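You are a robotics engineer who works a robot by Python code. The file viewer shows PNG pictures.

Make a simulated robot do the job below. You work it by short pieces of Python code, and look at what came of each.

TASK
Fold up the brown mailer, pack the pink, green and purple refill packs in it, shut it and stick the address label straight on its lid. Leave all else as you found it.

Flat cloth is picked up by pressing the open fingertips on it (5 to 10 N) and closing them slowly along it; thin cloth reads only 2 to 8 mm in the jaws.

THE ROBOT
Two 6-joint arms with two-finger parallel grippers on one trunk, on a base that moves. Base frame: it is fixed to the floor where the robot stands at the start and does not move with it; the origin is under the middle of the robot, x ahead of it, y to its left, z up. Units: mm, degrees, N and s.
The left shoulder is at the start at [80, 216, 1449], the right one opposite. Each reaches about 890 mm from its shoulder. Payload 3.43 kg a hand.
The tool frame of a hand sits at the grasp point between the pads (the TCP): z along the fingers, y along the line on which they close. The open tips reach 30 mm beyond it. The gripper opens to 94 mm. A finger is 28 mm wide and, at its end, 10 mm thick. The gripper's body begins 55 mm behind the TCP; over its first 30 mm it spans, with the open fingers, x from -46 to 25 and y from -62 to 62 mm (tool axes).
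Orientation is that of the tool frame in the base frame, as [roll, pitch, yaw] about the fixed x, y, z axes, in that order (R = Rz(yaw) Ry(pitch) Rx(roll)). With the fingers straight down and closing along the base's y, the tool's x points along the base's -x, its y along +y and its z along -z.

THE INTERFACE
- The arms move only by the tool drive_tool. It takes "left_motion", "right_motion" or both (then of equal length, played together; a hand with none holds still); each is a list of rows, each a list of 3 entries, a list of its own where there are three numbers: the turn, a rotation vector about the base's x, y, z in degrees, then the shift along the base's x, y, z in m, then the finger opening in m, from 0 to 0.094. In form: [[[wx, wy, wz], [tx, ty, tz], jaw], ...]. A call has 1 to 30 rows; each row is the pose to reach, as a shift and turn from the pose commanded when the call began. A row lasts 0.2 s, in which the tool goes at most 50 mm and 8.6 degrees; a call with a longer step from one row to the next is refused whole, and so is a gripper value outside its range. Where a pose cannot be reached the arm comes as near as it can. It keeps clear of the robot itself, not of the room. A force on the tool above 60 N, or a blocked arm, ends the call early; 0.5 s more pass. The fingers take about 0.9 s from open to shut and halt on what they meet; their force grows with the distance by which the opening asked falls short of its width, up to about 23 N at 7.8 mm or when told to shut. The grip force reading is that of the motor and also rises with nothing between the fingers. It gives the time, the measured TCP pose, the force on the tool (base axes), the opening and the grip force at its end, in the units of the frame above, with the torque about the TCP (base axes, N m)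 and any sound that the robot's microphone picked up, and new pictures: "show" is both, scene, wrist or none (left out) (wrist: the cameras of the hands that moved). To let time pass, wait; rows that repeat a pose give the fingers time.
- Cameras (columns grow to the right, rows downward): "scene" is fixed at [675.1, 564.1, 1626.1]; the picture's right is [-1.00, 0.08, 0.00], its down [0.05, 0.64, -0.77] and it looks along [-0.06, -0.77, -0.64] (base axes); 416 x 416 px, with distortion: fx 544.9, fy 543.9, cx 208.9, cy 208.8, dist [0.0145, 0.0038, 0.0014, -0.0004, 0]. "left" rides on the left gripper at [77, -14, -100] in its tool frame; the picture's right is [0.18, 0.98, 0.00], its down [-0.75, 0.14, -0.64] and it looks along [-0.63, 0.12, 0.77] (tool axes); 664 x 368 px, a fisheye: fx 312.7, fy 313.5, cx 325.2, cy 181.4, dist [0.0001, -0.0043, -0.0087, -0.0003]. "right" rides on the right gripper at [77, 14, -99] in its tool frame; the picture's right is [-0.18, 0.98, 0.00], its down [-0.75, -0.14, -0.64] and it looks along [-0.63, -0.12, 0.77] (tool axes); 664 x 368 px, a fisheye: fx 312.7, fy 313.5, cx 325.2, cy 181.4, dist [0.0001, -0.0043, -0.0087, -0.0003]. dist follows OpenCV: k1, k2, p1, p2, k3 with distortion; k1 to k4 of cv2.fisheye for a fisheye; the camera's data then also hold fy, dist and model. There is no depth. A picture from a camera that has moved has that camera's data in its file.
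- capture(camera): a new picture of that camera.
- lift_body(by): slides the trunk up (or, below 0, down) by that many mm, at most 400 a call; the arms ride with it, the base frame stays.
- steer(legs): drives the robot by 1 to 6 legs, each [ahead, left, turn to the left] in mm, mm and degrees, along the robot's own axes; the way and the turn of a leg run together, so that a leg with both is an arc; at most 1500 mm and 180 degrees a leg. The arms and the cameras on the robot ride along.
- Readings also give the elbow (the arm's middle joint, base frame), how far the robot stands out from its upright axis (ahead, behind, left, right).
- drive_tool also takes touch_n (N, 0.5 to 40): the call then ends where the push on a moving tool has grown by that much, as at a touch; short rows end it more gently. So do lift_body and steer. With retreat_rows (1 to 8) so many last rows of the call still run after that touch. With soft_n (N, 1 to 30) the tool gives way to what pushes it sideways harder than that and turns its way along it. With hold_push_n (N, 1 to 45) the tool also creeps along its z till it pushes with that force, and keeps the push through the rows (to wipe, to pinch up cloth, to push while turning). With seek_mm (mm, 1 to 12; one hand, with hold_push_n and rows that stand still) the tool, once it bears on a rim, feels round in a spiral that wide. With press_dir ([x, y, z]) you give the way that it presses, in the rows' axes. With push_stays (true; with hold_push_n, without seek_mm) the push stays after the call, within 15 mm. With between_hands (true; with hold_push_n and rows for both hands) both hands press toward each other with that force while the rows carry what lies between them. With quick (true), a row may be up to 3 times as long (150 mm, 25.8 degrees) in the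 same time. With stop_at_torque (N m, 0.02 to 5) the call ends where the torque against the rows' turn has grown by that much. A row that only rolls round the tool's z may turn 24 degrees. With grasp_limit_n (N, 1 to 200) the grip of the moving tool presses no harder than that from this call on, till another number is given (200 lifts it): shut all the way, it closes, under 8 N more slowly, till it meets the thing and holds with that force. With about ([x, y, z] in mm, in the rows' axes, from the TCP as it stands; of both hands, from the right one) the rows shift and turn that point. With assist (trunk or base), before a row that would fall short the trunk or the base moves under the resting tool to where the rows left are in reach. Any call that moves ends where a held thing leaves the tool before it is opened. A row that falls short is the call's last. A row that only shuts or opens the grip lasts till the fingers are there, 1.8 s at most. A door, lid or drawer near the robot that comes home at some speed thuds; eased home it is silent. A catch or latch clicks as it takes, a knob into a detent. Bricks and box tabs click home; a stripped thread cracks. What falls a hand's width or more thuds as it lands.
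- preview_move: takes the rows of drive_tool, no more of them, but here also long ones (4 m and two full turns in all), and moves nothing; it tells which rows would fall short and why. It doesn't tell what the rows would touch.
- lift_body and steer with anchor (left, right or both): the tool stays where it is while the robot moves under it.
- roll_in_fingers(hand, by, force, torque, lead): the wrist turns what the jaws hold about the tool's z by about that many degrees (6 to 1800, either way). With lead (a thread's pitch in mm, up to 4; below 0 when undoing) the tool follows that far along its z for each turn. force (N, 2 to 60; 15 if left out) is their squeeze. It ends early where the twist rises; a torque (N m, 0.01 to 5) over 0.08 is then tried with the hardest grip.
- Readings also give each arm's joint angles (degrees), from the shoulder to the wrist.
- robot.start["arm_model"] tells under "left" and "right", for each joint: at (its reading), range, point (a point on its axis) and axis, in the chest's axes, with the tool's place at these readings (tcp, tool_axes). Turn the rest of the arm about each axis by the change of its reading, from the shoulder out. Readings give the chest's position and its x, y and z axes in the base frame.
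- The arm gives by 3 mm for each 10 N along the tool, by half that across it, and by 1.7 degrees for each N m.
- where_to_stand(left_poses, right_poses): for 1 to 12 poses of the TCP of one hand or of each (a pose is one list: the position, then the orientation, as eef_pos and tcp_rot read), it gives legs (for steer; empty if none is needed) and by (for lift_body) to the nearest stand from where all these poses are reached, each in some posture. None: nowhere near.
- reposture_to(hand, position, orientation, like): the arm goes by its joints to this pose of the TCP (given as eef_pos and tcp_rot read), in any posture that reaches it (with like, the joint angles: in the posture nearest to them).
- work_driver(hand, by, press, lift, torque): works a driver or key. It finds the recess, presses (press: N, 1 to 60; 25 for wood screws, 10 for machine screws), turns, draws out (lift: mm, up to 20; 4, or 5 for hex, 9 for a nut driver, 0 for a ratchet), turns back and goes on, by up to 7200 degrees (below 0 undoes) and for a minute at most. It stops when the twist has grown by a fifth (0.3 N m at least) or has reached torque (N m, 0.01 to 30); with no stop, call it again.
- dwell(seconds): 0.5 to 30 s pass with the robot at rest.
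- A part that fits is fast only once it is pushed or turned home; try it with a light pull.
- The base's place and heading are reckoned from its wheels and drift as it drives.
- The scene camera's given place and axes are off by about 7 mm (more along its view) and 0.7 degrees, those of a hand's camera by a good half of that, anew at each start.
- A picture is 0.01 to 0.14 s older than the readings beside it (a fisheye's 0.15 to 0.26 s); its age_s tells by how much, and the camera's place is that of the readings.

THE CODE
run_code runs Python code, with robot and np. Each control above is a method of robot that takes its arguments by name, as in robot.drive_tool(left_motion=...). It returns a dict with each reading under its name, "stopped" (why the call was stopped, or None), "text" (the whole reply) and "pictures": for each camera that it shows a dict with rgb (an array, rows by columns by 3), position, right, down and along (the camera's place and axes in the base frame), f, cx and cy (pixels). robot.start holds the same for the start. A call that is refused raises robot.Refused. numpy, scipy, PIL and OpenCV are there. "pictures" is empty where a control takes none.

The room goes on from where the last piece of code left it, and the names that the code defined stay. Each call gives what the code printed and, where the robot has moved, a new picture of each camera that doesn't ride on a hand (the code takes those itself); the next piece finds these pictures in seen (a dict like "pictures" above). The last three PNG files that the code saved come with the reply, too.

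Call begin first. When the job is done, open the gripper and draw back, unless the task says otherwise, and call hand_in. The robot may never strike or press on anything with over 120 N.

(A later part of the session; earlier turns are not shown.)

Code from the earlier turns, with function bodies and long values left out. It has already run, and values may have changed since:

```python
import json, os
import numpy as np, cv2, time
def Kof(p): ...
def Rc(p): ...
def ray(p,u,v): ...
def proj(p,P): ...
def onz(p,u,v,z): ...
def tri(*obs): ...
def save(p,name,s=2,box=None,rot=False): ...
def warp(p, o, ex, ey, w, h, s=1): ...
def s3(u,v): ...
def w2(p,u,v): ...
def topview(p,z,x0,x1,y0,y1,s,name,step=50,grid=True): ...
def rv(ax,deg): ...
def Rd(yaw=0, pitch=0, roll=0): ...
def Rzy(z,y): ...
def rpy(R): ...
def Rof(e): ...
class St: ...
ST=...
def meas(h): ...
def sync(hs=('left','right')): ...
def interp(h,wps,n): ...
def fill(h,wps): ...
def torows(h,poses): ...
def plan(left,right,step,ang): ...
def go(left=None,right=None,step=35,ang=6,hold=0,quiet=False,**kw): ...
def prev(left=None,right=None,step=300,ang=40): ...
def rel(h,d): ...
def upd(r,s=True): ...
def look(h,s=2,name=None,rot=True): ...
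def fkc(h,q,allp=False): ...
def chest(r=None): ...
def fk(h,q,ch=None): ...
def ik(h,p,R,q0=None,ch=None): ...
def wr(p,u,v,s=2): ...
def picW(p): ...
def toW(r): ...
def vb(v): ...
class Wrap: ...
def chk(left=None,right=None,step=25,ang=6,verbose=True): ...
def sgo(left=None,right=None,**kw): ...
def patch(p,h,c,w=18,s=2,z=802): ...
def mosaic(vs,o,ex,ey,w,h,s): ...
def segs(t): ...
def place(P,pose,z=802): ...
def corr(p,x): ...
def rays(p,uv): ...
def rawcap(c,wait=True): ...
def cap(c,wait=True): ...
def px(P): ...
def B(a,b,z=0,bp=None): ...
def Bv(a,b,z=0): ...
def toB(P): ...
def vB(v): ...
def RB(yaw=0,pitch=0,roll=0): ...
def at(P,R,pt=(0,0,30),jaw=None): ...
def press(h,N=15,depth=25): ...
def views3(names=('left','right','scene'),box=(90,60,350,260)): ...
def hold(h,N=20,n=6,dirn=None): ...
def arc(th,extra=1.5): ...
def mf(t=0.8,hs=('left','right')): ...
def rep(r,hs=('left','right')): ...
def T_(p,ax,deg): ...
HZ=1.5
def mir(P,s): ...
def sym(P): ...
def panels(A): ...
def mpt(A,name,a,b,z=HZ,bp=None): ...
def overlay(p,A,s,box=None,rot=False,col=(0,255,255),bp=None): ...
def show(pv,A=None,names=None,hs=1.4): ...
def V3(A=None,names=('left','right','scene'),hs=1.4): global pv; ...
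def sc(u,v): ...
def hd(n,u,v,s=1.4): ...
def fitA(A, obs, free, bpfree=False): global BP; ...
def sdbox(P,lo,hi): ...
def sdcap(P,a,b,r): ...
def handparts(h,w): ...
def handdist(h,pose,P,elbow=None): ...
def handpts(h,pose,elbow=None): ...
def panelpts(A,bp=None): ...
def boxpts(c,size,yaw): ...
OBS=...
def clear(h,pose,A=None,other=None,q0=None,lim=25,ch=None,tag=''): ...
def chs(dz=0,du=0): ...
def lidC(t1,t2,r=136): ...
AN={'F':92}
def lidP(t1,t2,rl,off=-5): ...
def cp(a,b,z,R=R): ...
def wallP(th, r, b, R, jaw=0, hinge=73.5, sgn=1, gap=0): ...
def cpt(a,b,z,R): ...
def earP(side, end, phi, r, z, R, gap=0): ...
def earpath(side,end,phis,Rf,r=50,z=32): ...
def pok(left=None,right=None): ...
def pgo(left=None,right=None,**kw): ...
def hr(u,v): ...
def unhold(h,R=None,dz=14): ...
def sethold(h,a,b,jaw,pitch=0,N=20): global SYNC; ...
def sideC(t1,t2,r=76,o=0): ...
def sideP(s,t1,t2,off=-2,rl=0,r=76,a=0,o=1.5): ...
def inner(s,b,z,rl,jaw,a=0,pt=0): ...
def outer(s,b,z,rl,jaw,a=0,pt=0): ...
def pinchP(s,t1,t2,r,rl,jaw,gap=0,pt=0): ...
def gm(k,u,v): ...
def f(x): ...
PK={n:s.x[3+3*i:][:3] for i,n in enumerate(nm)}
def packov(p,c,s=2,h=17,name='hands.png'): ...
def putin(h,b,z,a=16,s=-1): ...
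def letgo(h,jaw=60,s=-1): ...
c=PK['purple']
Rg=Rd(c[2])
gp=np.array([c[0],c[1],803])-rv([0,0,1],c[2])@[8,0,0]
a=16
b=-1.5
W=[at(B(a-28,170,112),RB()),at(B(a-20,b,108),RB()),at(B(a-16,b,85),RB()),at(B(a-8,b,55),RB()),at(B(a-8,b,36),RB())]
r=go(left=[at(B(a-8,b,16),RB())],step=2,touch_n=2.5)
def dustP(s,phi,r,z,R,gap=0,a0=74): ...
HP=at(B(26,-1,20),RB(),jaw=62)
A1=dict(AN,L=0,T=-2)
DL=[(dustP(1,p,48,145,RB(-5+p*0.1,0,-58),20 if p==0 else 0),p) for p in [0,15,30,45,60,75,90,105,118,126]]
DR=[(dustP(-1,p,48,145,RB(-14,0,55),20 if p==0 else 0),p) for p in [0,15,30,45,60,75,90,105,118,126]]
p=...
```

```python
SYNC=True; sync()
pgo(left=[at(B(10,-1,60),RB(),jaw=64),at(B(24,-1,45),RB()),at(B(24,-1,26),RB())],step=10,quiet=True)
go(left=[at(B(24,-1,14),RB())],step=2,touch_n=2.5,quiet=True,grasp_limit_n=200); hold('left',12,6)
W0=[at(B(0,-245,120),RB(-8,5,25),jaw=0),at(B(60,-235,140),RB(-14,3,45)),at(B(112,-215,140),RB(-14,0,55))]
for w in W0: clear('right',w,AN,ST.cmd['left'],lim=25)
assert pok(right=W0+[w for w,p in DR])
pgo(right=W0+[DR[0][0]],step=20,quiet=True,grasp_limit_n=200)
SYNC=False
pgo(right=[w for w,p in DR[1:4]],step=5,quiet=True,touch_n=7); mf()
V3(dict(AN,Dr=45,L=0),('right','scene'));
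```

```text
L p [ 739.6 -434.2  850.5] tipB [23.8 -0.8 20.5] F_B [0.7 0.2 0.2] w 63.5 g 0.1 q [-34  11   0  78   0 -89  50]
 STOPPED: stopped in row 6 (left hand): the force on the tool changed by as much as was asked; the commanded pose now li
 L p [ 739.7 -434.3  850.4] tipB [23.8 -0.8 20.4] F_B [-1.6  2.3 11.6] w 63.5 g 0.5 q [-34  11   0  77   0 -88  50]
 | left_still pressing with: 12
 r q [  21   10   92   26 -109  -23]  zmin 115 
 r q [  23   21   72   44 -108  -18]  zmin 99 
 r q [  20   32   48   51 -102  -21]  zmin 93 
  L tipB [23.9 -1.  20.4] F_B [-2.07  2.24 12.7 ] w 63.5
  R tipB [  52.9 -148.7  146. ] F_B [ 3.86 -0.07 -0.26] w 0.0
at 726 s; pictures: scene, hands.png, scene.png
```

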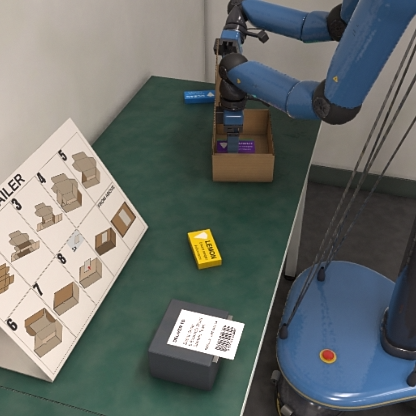

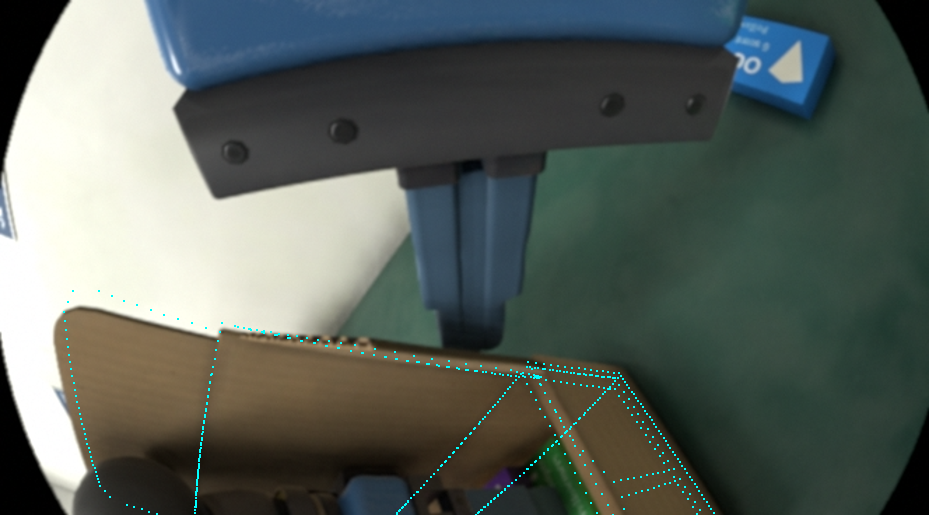

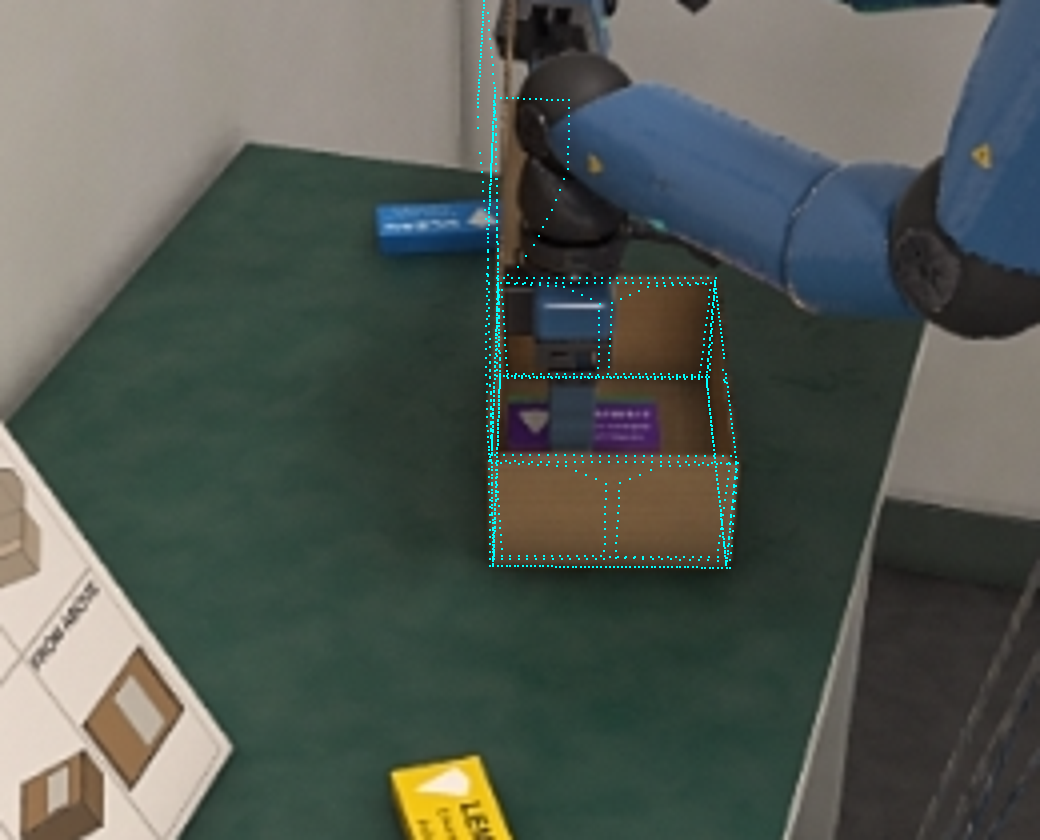

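```python
pgo(right=[w for w,p in DR[4:9]],step=5,quiet=True,touch_n=7); mf(1.2)
V3(dict(AN,Dr=118,L=-3),('right','scene')); os.rename('hands.png','hands0.png')
pgo(right=[dustP(-1,95,48,145,RB(-14,0,55)),at(B(20,-150,150),RB(-14,0,50))],step=8,quiet=True)
SYNC=True; sync(['right'])
pgo(right=[at(B(-5,-150,150),RB(-14,10,25))],step=10,quiet=True)
AN.update(Dr=85,L=-3); V3(AN,('right','scene'));
```

```text
L tipB [23.9 -1.1 20.4] F_B [-1.33  3.4  12.63] w 63.5
  R tipB [ 26.5 -91.2 145.7] F_B [ 0.72 -3.46  0.67] w 0.0
at 735 s; pictures: scene, hands0.png, hands.png, scene.png
```

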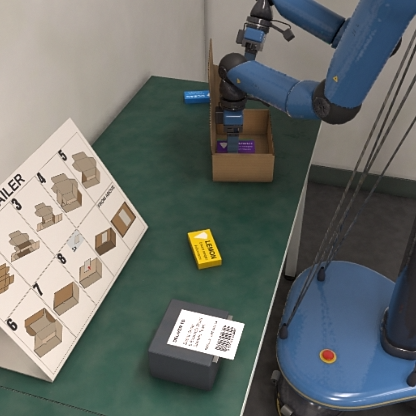

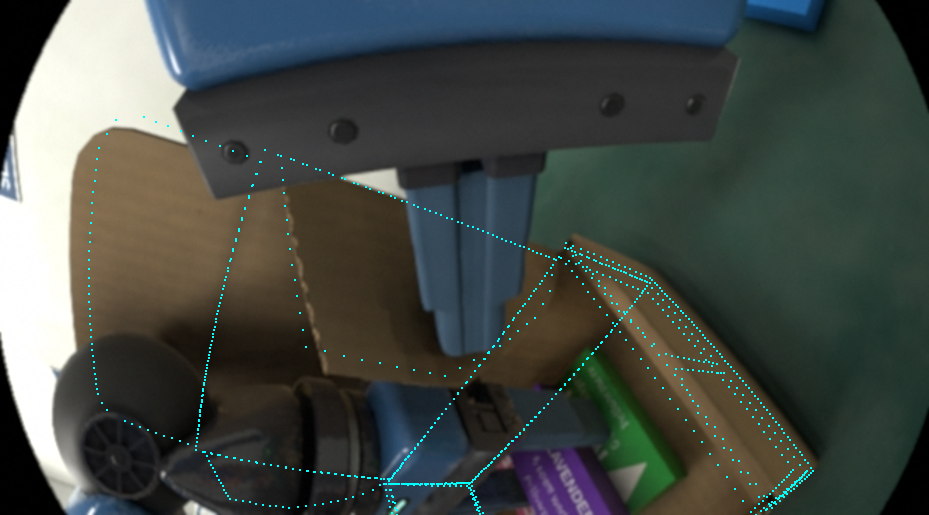

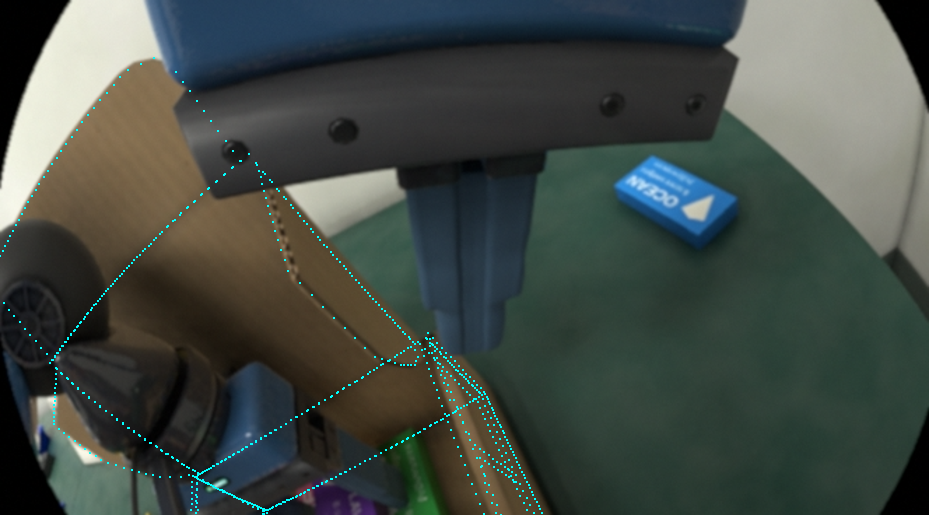

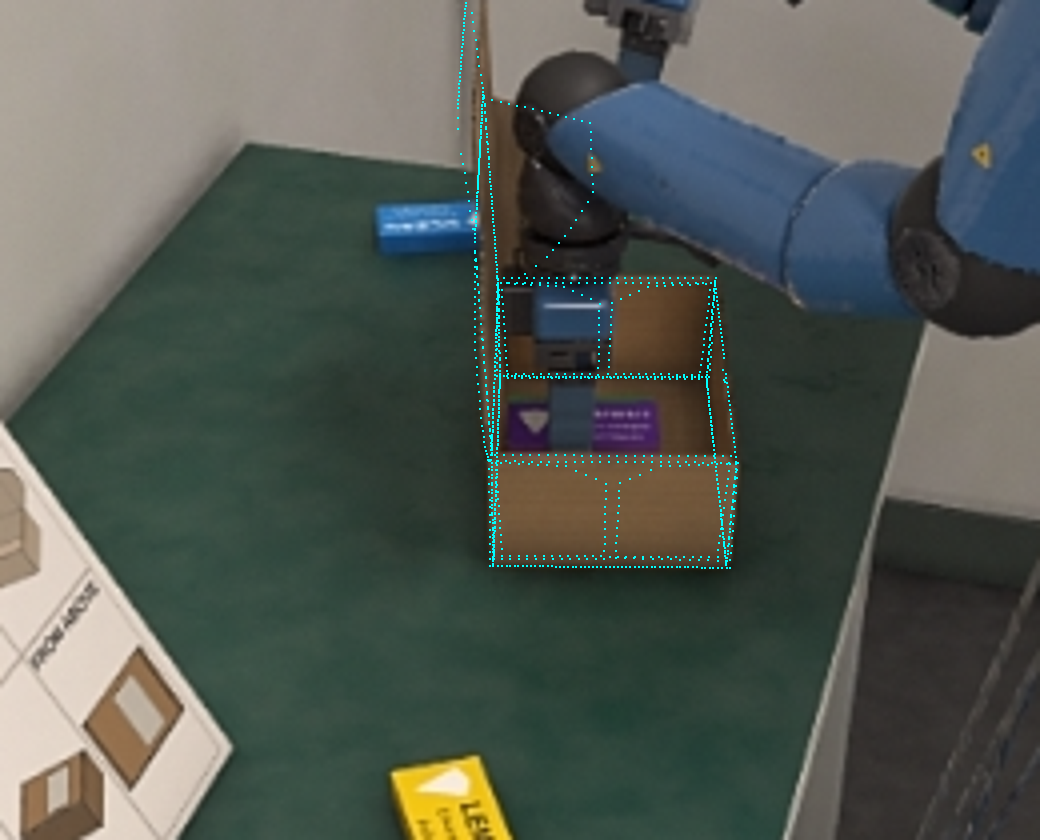

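```python
AN.update(Dr=84,L=-1.5,T=-3)
unhold('left',RB(),dz=20)
WL=[at(B(10,-1,70),RB()),at(B(-10,0,108),RB()),at(B(-10,200,115),RB(0,3,-10),jaw=0)]
WR=[at(B(-65,-160,135),RB(0,8,5),jaw=64),at(B(-65,-1,110),RB(0,3)),at(B(-25,-1,95),RB()),at(B(15,-1,55),RB()),at(B(24,-1,45),RB()),at(B(24,-1,26),RB())]
for w in WL: clear('left',w,AN,ST.cmd['right'],lim=18)
for w in WR: clear('right',w[:2]+(64,),AN,WL[-1],lim=18)
pgo(left=WL,step=20,quiet=True)
pgo(right=WR[:3],step=20,quiet=True); pgo(right=WR[3:],step=10,quiet=True)
go(right=[at(B(24,-1,14),RB())],step=2,touch_n=2.5,quiet=True); hold('right',12,6)
W0=[at(B(30,235,135),RB(-5,0,-40)),at(B(110,215,140),RB(-5,0,-58))]
for w in W0: clear('left',w,AN,ST.cmd['right'],lim=40)
assert pok(left=W0+[w for w,p in DL])
pgo(left=W0+[DL[0][0]],step=20,quiet=True)
SYNC=False
pgo(left=[w for w,p in DL[1:4]],step=5,quiet=True,touch_n=7); mf()
V3(dict(AN,Dl=45,L=0),('left','scene'));
```

```text
l q [-36   9  89   0 -98  52]  zmin 70 
 l q [ -38    8   98    0 -106   54]  zmin 108 
 l q [  -4  -18  124    8 -100   22]  zmin 113 
 r q [   2  -10  121    8 -105  -16]  zmin 129 
 r q [ -33   -8  115   -1 -105   17]  zmin 109 
 r q [ -31    0  105    0 -105   15]  zmin 95 
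 r q [-29   5  91   0 -96  13]  zmin 55 body/L:14
 r q [-29   7  87   0 -94  13]  zmin 45 body/L:5 wrist/L:16 wrist/T:15 arm/T:13
 r q [-29   7  84   0 -91  13]  zmin 26 body/L:4 wrist/L:15 wrist/T:14 arm/T:12
 R p [ 740.4 -434.6  849.6] tipB [24.5 -1.4 19.6] F_B [0.5 0.  0.7] w 64.2 g 0.1 q [-29   7   0  82   0 -90  13]
 STOPPED: stopped in row 5 (right hand): the force on the tool changed by as much as was asked; the commanded pose now l
 R p [ 740.3 -434.6  849.5] tipB [24.4 -1.3 19.5] F_B [-1.5 -2.3 12.2] w 64.2 g 0.0 q [-29   8   0  82   0 -90  13]
 | right_still pressing with: 12
 l q [  28   -9  111   41 -110   -5]  zmin 129 
 l q [  30    5   87   57 -107   -8]  zmin 132 
  L tipB [ 49.2 150.4 144.7] F_B [ 2.41  0.04 -0.35] w 0.0
  R tipB [24.4 -1.3 19.5] F_B [-1.7  -1.64 12.33] w 64.2
at 758 s; pictures: scene, hands.png, scene.png
```

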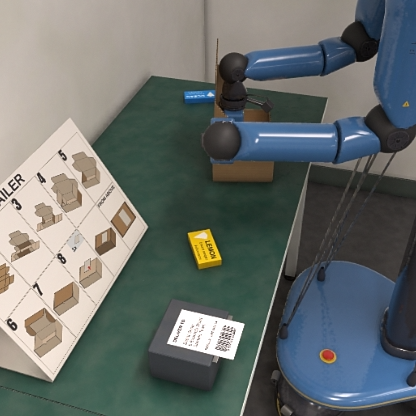

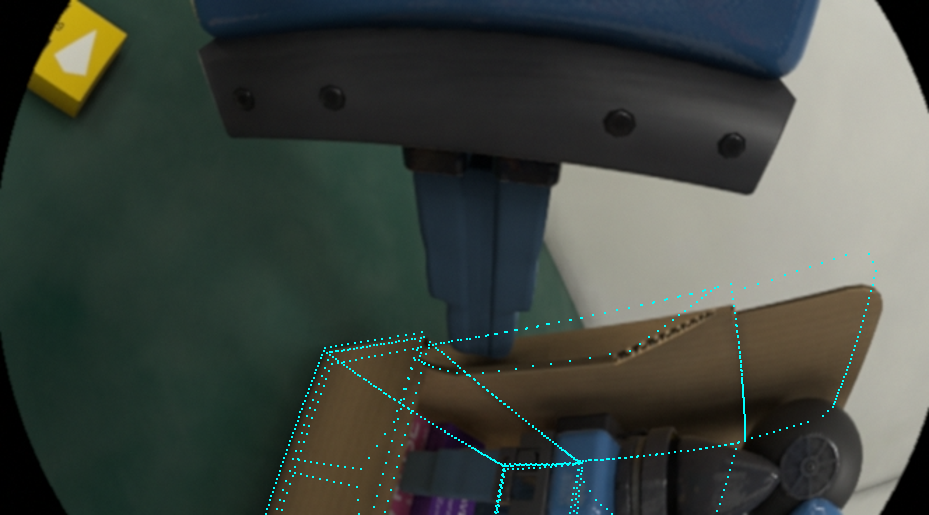

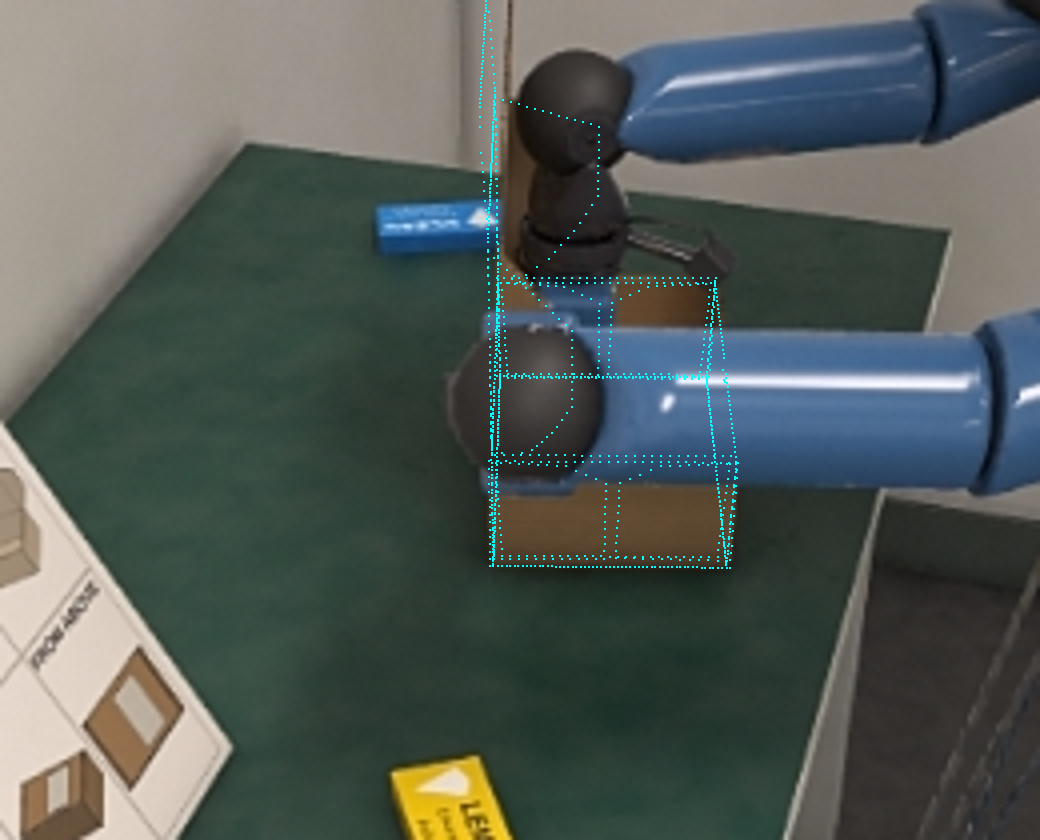

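```python
pgo(left=[w for w,p in DL[4:9]],step=5,quiet=True,touch_n=7); mf(1.2)
pgo(left=[dustP(1,95,48,145,RB(5,0,-58)),at(B(20,150,150),RB(5,0,-50))],step=8,quiet=True)
SYNC=True; sync(['left'])
pgo(left=[at(B(-5,150,150),RB(10,10,-25))],step=10,quiet=True)
AN.update(Dl=85,L=0,T=-2); V3(AN,('left','scene'));
```

```text
L tipB [ 26.6  94.4 143.9] F_B [ 1.22  3.42 -0.53] w 0.0
  R tipB [24.4 -1.3 19.5] F_B [-1.05 -2.03 11.91] w 64.2
at 767 s; pictures: scene, hands.png, scene.png
```

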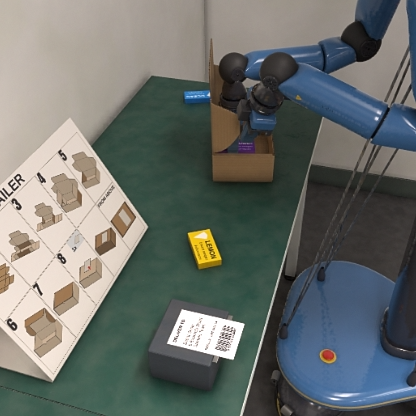

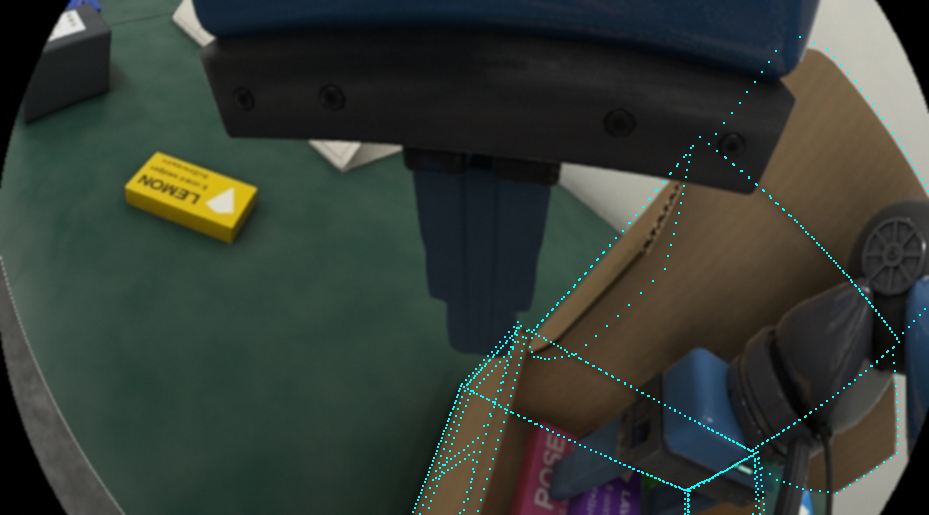

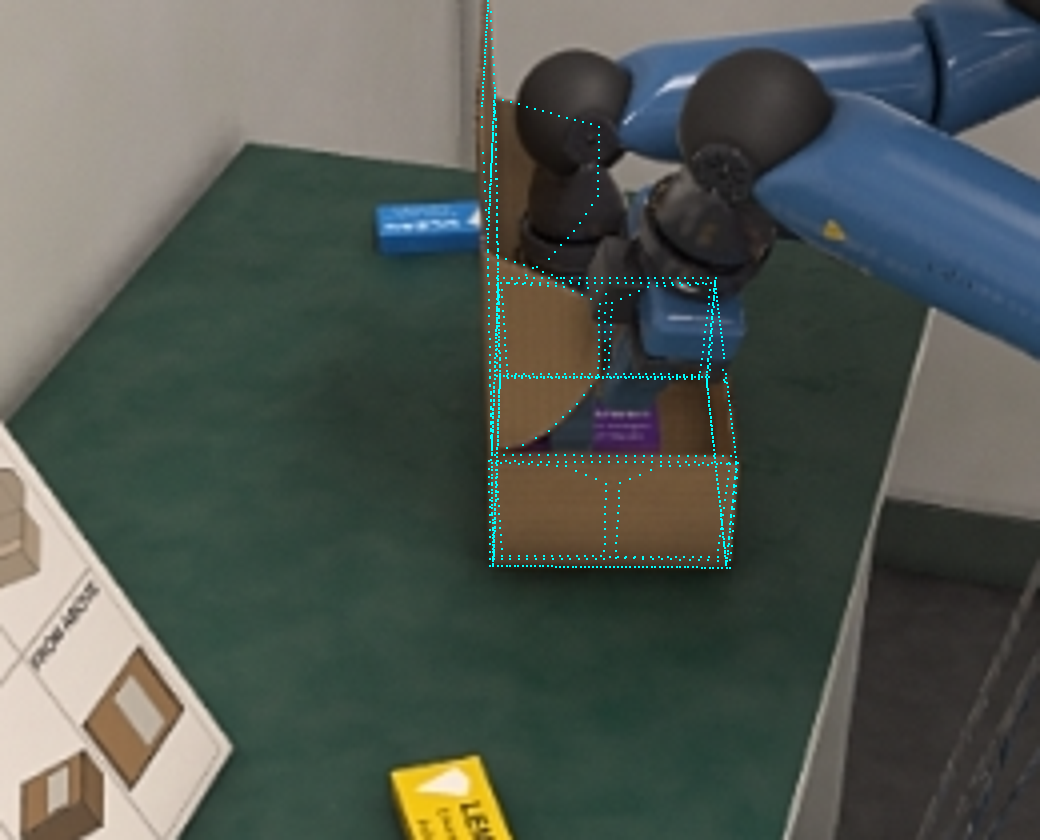

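```python
fitA(AN,[('Dl',(265,173),hd('left',644,255)),('Dl',(265,173),sc(594,300))],['Dl'])
tgt=118+(85-AN['Dl'])/0.85; print(tgt)
pgo(left=[at(B(20,150,148),RB(5,0,-55)),dustP(1,75,48,145,RB(3,0,-58),5)],step=10,quiet=True)
SYNC=False
pgo(left=[dustP(1,p,48,145,RB(-5+p*0.1,0,-58)) for p in (90,105,118,tgt)],step=5,quiet=True,touch_n=7); mf(1.2)
pgo(left=[dustP(1,95,48,145,RB(5,0,-58)),at(B(20,150,150),RB(5,0,-50))],step=8,quiet=True)
SYNC=True; sync(['left'])
pgo(left=[at(B(-5,150,150),RB(10,10,-25))],step=10,quiet=True)
AN.update(Dl=85); V3(AN,('left',));
```

```text
{'Dl': 77.7} [ 716.5 -440.1   16.2] res [-1.1  1.5  2.5  0.3]
126.57821869495844
  L tipB [ 27.4  87.3 145.5] F_B [ 0.72  2.7  -0.57] w 0.0
  R tipB [24.4 -1.2 19.5] F_B [-0.85 -1.91 12.05] w 64.2
at 778 s; pictures: scene, hands.png
```

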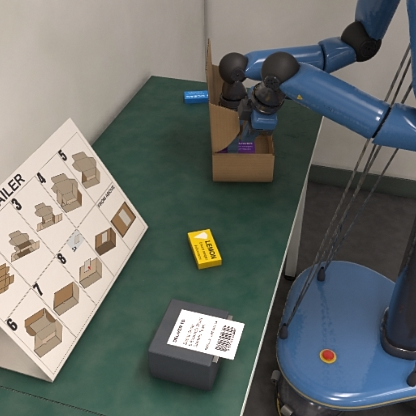

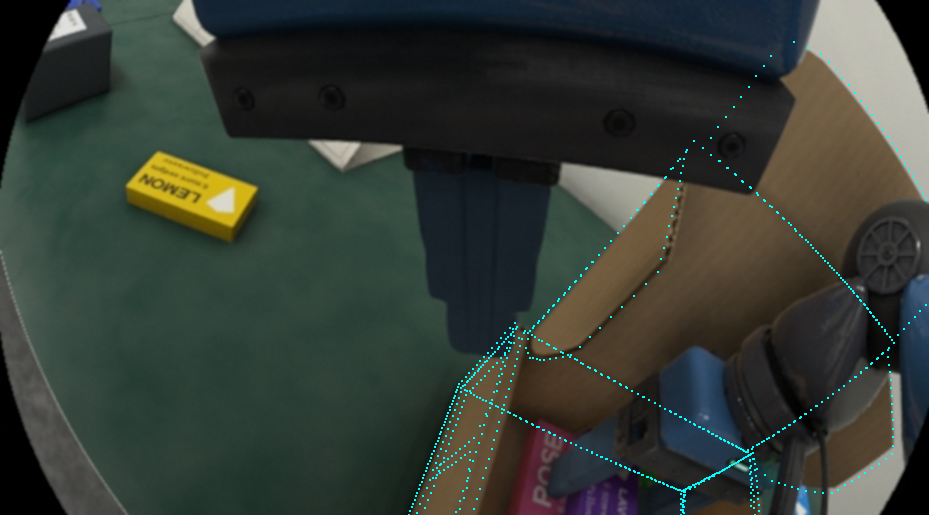

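```python
AN.update(Dl=85.5,L=-1.5,T=-1)
def tuckP(lam,phi,r,b,jaw,off=0,sx=1,tilt=0):
    M=panels(dict(AN,B=89.5,L=lam,T=phi))['T'][0]; q=M@np.array([295.5+r,b,HZ+off,1]); d=Bv(*(M[:3,:3]@[1,0,0]))
    z=Bv(0,-1,0); x=sx*d; R=np.stack([x,np.cross(z,x),z],1)
    if tilt: R=rv(d,tilt)@R
    return at(B(*q[:3]),R,jaw=jaw)
HP=inner(-1,117,84,35,18,a=-10)
for l,t in [(0,0),(30,66),(62,108),(90,90)]: clear('right',HP,dict(AN,L=l,T=t,Dr=84 if l==0 else 90),lim=20)
for sx in (1,-1):
    q=[20,0,100,90,-90,0,0]; q=np.array([20,0,0,100,90,-90,sx*-90.])
    for l,t in [(0,0),(5,30),(8,60),(10,88),(35,88),(55,88)]:
        q=clear('left',tuckP(l,t,55,80,4,sx=sx),dict(AN,L=l,T=t),HP,q0=q,lim=20,tag=f'{sx} {l} {t}')
    for l,t in [(33,58),(50,95),(62,108),(72,102)]:
        q=clear('left',tuckP(l,t,38,60,0,off=-11.5,sx=sx),dict(AN,L=l,T=t),HP,q0=q,lim=20,tag=f'{sx} push {l} {t}')
```

```text
r q [   9    6   87   33 -107  -20]  zmin 68 body/Dr:19 f+/Sr:3
 r q [   9    6   87   33 -107  -20]  zmin 68 f+/Dr:2 f+/Sr:3
 r q [   9    6   87   33 -107  -20]  zmin 68 f+/Dr:2 f+/Sr:3
 r q [   9    6   87   33 -107  -20]  zmin 68 f+/Sr:3
1 0 0 l q [ 15  -5 101 -90  89 -84]  zmin 232 f+/T:0 f-/T:0
1 5 30 l q [  14  -12  106  -90   88 -121]  zmin 215 f+/T:0 f-/T:0
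1 8 60 l q [  14  -16  104  -90   88 -159]  zmin 185 f+/T:0 f-/T:0
1 10 88 l q [  12  -17  110  -99   87 -172] IKERR 58 zmin 162 f+/T:0 f-/T:0 f+/Dl:6
1 35 88 l q [ -39  -39  119 -134   11 -172] IKERR 130 zmin 112 f+/T:0 f-/T:0 f+/Dl:6
1 55 88 l q [ -57  -37   93 -164  -33 -156] IKERR 114 zmin 38 f+/T:0 f-/T:0 f+/Dl:6
1 push 33 58 l q [ -47  -39  116 -164   -9 -107] IKERR 125 zmin 162 f+/T:-5
1 push 50 95 l q [ -54  -37  101 -164  -24 -160] IKERR 114 zmin 65 f+/T:-5
1 push 62 108 l q [ -57  -33   87 -164  -37 -172] IKERR 119 zmin 10 f+/T:-5 f+/Dl:2
1 push 72 102 l q [ -60  -30   79 -164  -45 -172] IKERR 120 zmin -17 f+/F:-5 f-/F:2 f+/T:-5 f+/Fl:-6 f-/Fl:3 f+/Dl:4 f+/Sl:-8 f-/Sl:2 f+/Il:-8 f-/Il:5
-1 0 0 l q [ 15  -5 101  90 -89 -84]  zmin 171 f+/T:0 f-/T:0
-1 5 30 l q [  14  -12  106   90  -88 -121]  zmin 168 f+/T:0 f-/T:0
-1 8 60 l q [  14  -16  104   90  -88 -159]  zmin 177 f+/T:0 f-/T:0
-1 10 88 l q [  12  -17  110   81  -87 -172] IKERR 58 zmin 161 f+/T:0 f-/T:0 f-/Dl:6
-1 35 88 l q [ -39  -39  119   46  -11 -172] IKERR 130 zmin 110 f+/T:0 f-/T:0 f-/Dl:6
-1 55 88 l q [ 13 -21  84 -89  87 -80]  zmin 65 f+/T:0 f-/T:0 f-/Dl:6
-1 push 33 58 l q [  8 -22 103 -89  82 -10]  zmin 162 f-/T:-5
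-1 push 50 95 l q [  7 -22  91 -87  82 -76]  zmin 95 f-/T:-5
-1 push 62 108 l q [   7  -19   81  -86   82 -108]  zmin 64 f-/T:-5 f-/Dl:2
-1 push 72 102 l q [   7  -18   75  -85   82 -117]  zmin 41 f+/F:2 f-/F:-5 f-/T:-5 f+/Fl:3 f-/Fl:-6 f-/Dl:4 f+/Sl:2 f-/Sl:-8 f+/Il:5 f-/Il:-8
at 778 s; pictures: none, as the robot has not moved
```

```python
q=np.array([15,-5,0,101,90,-89,96.])
for l,t in [(0,0),(5,30),(10,88),(55,88)]: q=clear('left',tuckP(l,t,55,80,4),dict(AN,L=l,T=t),HP,q0=q,lim=20,tag=f'{l} {t}')
for l,t in [(33,58),(50,95),(62,108),(68,104)]: q=clear('left',tuckP(l,t,36,60,0,off=-11.5),dict(AN,L=l,T=t),HP,q0=q,lim=20,tag=f'push {l} {t}')
unhold('right',RB(),dz=20)
WR=[at(B(10,-1,65),RB()),at(B(-30,-1,100),RB()),at(B(-65,-10,112),RB(0,3),jaw=18),at(B(-65,-140,112),RB(0,5,15)),inner(-1,135,110,35,18,a=-30),inner(-1,117,98,35,18,a=-15)]
for w in WR: clear('right',w,AN,ST.cmd['left'],lim=15)
WL=[at(B(-5,190,200),RB(5,5,-60),jaw=40),at(B(30,200,250),Rzy(Bv(0,-1,0),Bv(0,0,1))@rv([0,0,1],0)),tuckP(-1.5,-1,55,160,40)]
print(np.round(WL[1][1],2),np.round(ST.cmd['left'][1],2))
for w in WL: clear('left',w,AN,ST.cmd['right'],lim=25,q0=[15,-5,0,101,70,-89,30])
pgo(left=WL,step=25,ang=7,quiet=True)
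pgo(right=WR,step=20,quiet=True)
go(right=[inner(-1,117,78,35,18,a=-15)],step=2,touch_n=2.5,quiet=True); hold('right',14,6,[0,0,-1])
V3(AN);
```

```text
0 0 l q [ 15  -5 101  90 -89  96]  zmin 232 f+/T:0 f-/T:0
5 30 l q [ 14 -12 106  90 -88  59]  zmin 215 f+/T:0 f-/T:0
10 88 l q [ 14 -17  99  90 -88 -15]  zmin 162 f+/T:0 f-/T:0 f+/Dl:6
55 88 l q [ 13 -21  84  91 -88 -80]  zmin 38 f+/T:0 f-/T:0 f+/Dl:6
push 33 58 l q [  8 -22 103  91 -82  -9]  zmin 162 f+/T:-5
push 50 95 l q [  7 -22  91  93 -82 -76]  zmin 67 f+/T:-5
push 62 108 l q [   7  -19   82   94  -82 -107]  zmin 12 f+/T:-5 f+/Dl:2
push 68 104 l q [   7  -19   78   95  -82 -112]  zmin -4 f+/F:5 f-/F:6 f+/T:-5 f+/Fl:5 f+/Dl:3 f+/Sl:2 f-/Sl:4 f+/Il:2
 r q [-29   5  93   0 -98  13]  zmin 65 
 r q [ -31   -1  106    0 -105   15]  zmin 100 
 r q [ -32   -8  116   -1 -105   15]  zmin 111 
 r q [   5   -8  114   16 -107  -17]  zmin 100 
 r q [  13    4   93   33 -113  -20]  zmin 94 
 r q [  10    5   90   33 -109  -18]  zmin 82 
[[ 0.96  0.    0.28]
 [ 0.28  0.   -0.96]
 [ 0.    1.    0.  ]] [[-0.88 -0.34  0.33]
 [-0.44  0.85 -0.3 ]
 [-0.18 -0.41 -0.89]]
 l q [  34  -21  121   61 -103   -2]  zmin 173 
 l q [  38   -9   96   91 -112  172] IKERR 24 zmin 200 
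 l q [  28   -3   99   91 -102   99]  zmin 231 
left hand would fall short: row 3, 4, 5, 6, 7, 8, 9, 10, 11, 12, 13, 14, 15, 16, 17, 18, 19, 20, 21, 22, 23, 24, 25, 26 (row 3: the arm would meet the robot's body; short by 7.0 mm and 4.0 degrees; another posture of the arm reaches the last pose; with assist the robot looks for a place from which the rows are in reach)
Traceback (most recent call last):
  File "code104", line 11, in <module>
    pgo(left=WL,step=25,ang=7,quiet=True)
    ~~~^^^^^^^^^^^^^^^^^^^^^^^^^^^^^^^^^^
  File "code47", line 11, in pgo
    if not pok(left,right): raise RuntimeError('preview short')
                            ^^^^^^^^^^^^^^^^^^^^^^^^^^^^^^^^^^^
RuntimeError: preview short
at 779 s; pictures: scene
```

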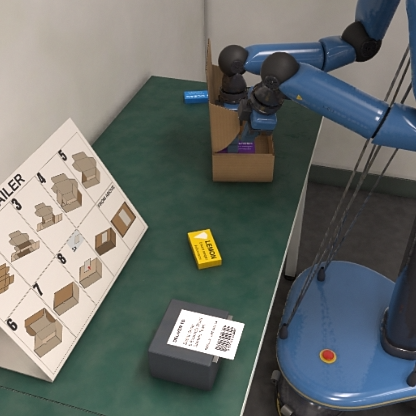

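```python
WL=[at(B(35,152,160),RB(0,0,-50),jaw=40),at(B(65,155,230),RB(0,0,-90)),tuckP(-1.5,-1,55,150,40)]
for w in WL: clear('left',w,AN,ST.cmd['right'],lim=25,q0=[15,-5,0,101,70,-89,30])
pgo(left=WL,step=25,ang=7,quiet=True)
pgo(right=WR,step=20,quiet=True)
go(right=[inner(-1,117,78,35,18,a=-15)],step=2,touch_n=2.5,quiet=True); hold('right',14,6,[0,0,-1])
V3(AN);
```

```text
l q [ 18 -12 113  51 -98   8]  zmin 137 
 l q [  28   -5   92   89 -102   -3]  zmin 180 
 l q [  27   -4   99   91 -100   99]  zmin 231 
 R p [ 742.4 -580.7  899.8] tipB [ -14.5 -125.    75.3] F_B [-0.  -0.6  0.7] w 18.0 g 0.0 q [  10    6    0   87   33 -107  -20]
 STOPPED: stopped in row 11 (right hand): the force on the tool changed by as much as was asked; the commanded pose now 
 R p [ 743.3 -580.9  899.2] tipB [ -13.5 -125.2   74.8] F_B [-1.8 -1.4 13.9] w 19.1 g 3.0 q [  10    6    0   86   33 -106  -20]
 | right_still pressing with: 14
at 795 s; pictures: scene, hands.png, scene.png
```

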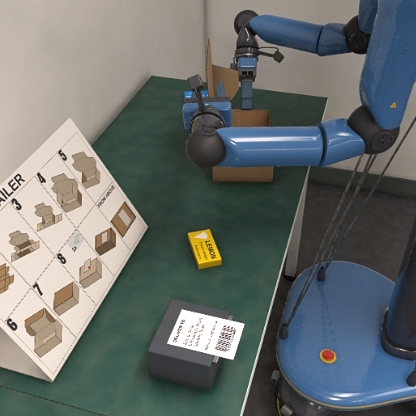

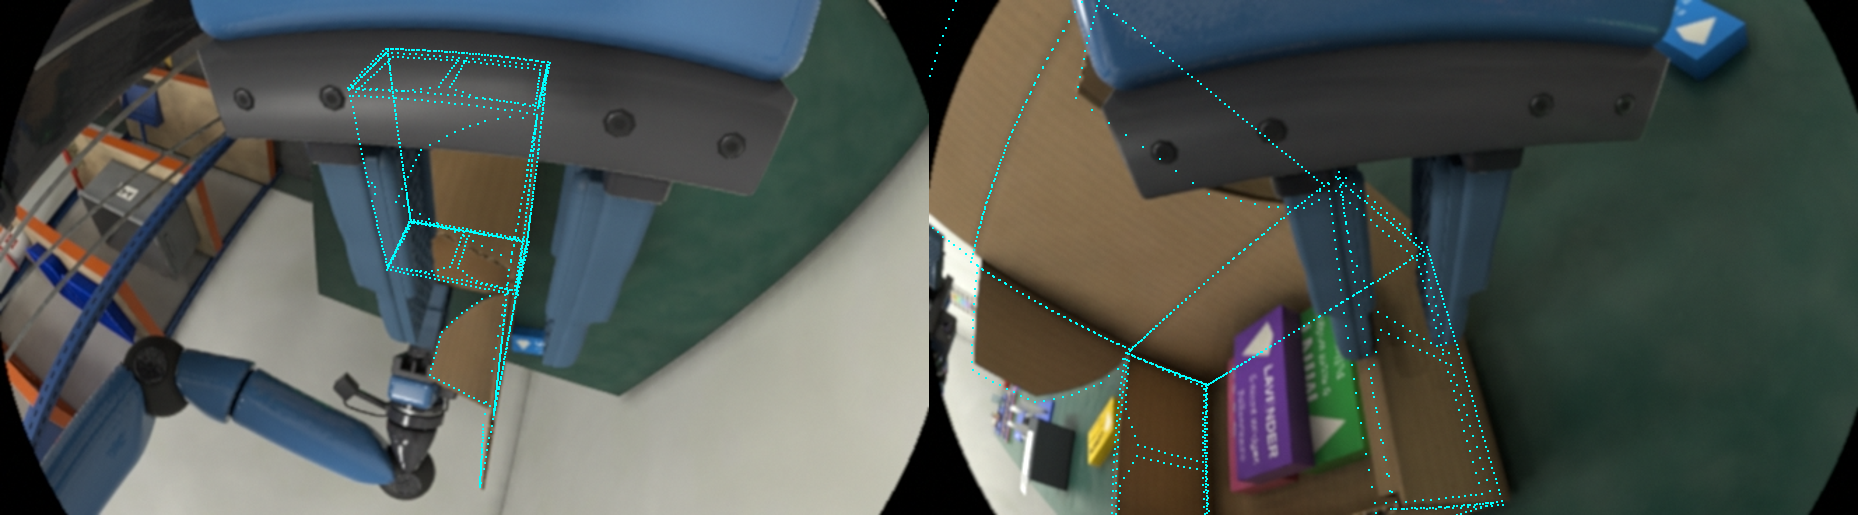

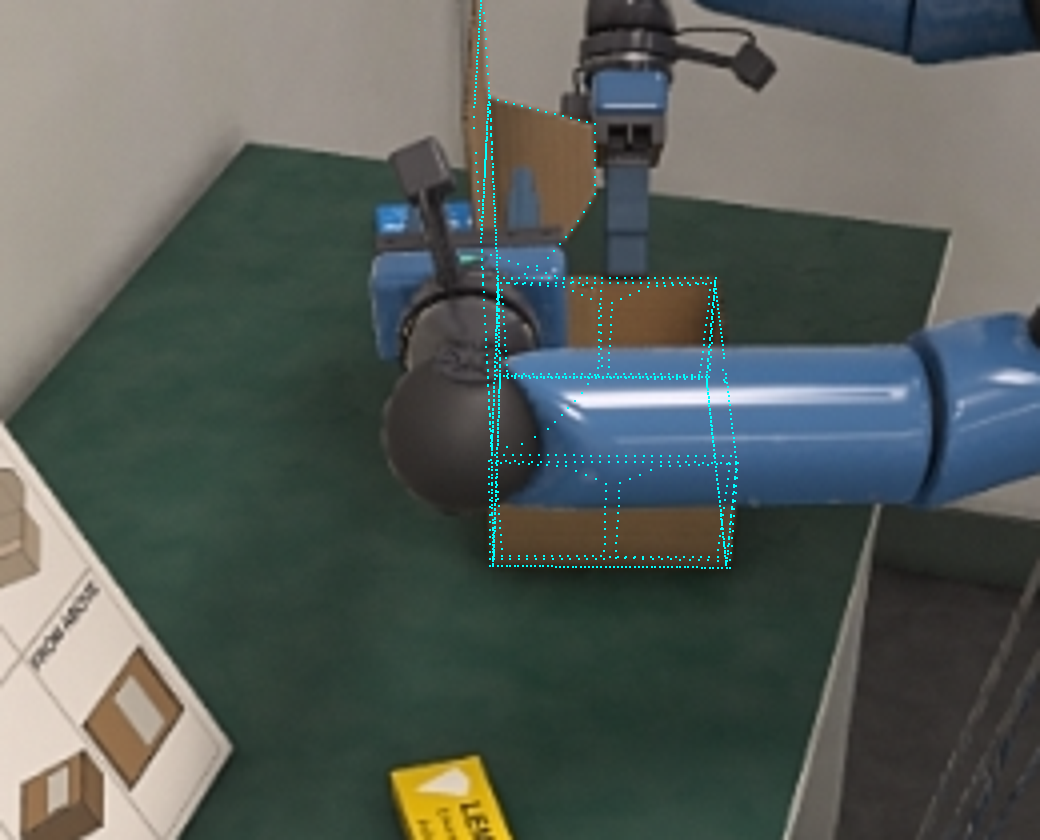

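```python
pgo(left=[tuckP(-2,-1,55,80,40)],step=8,quiet=True,touch_n=4)
r=go(left=[(None,None,0)],hold=2,grasp_limit_n=11); sync(['left']); SYNC=False
pgo(left=[tuckP(l,t,55,80,0) for l,t in [(0,5),(3,12),(5,20),(7,30),(8,40)]],step=4,ang=3,quiet=True,touch_n=10); mf()
V3(dict(AN,L=8,T=40),('left','scene'));
```

```text
L p [ 767.9 -310.2 1077.7] tipB [ 85.6  80.3 277.8] F_B [0.3 0.5 1.3] w 2.2 g 12.3 q [ 15  -4   0  99  90 -89  99]
 | right_still pressing with: 14
  L tipB [ 14.2  80.8 261.5] F_B [-1.51  2.29  0.6 ] w 2.8
  R tipB [ -13.3 -125.2   74.9] F_B [-1.43 -2.63 14.72] w 19.1
at 808 s; pictures: scene, hands.png, scene.png
```

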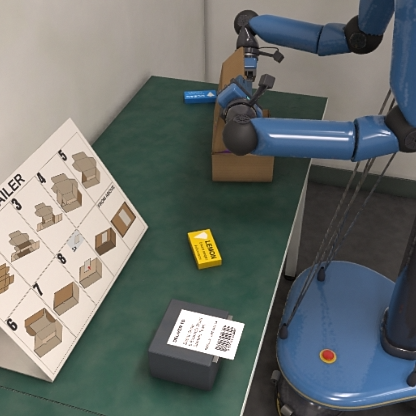

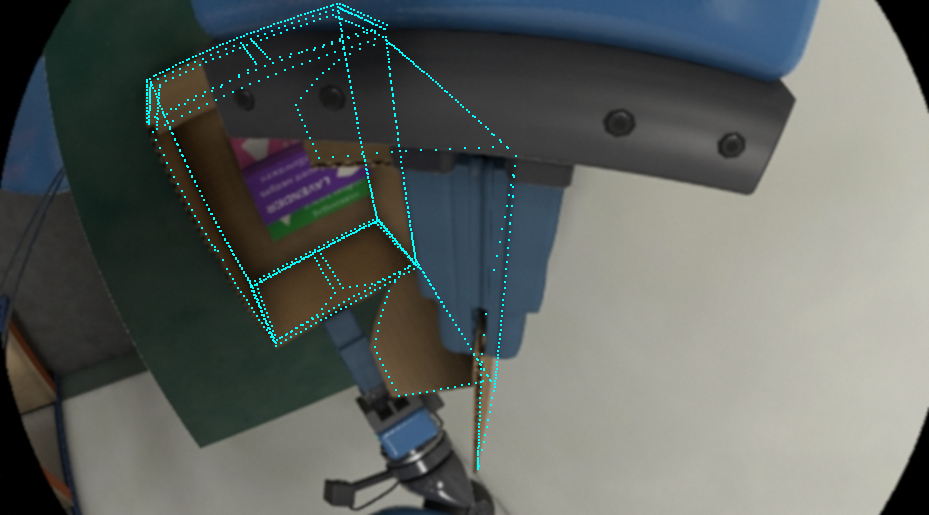

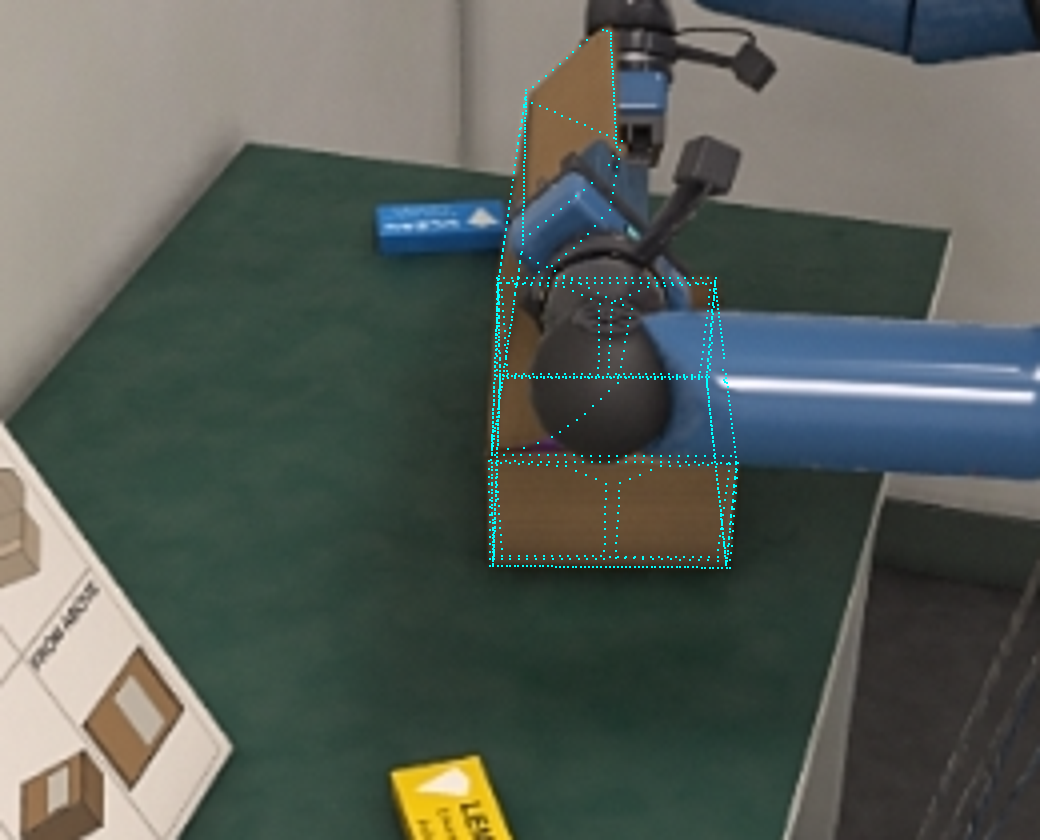

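```python
pgo(left=[tuckP(l,t,55,80,0) for l,t in [(8,50),(9,60),(9,70),(10,80),(10,88)]],step=4,ang=3,quiet=True,touch_n=10); mf()
if ST.ok:
  for ls in ([14,18,22],[26,30,34]):
    pgo(left=[tuckP(l,88,55,80,0) for l in ls],step=4,ang=2,quiet=True,touch_n=6); mf()
    if not ST.ok: break
V3(dict(AN,L=34,T=88,Dl=89,Dr=89));
```

```text
L tipB [ -6.1  80.5 215.2] F_B [-0.27  1.87 -0.08] w 2.5
  R tipB [ -13.2 -125.1   74.8] F_B [-1.5  -2.62 14.45] w 19.1
  L tipB [-30.9  80.  196.2] F_B [0.62 3.4  1.08] w 2.5
  R tipB [ -13.2 -125.4   74.8] F_B [-1.59 -3.55 14.23] w 18.8
  L tipB [-53.6  81.9 173.8] F_B [1.4  4.61 2.5 ] w 2.3
  R tipB [ -13.1 -124.7   74.5] F_B [-0.96 -1.75 14.15] w 18.9
at 820 s; pictures: scene, hands.png, scene.png
```

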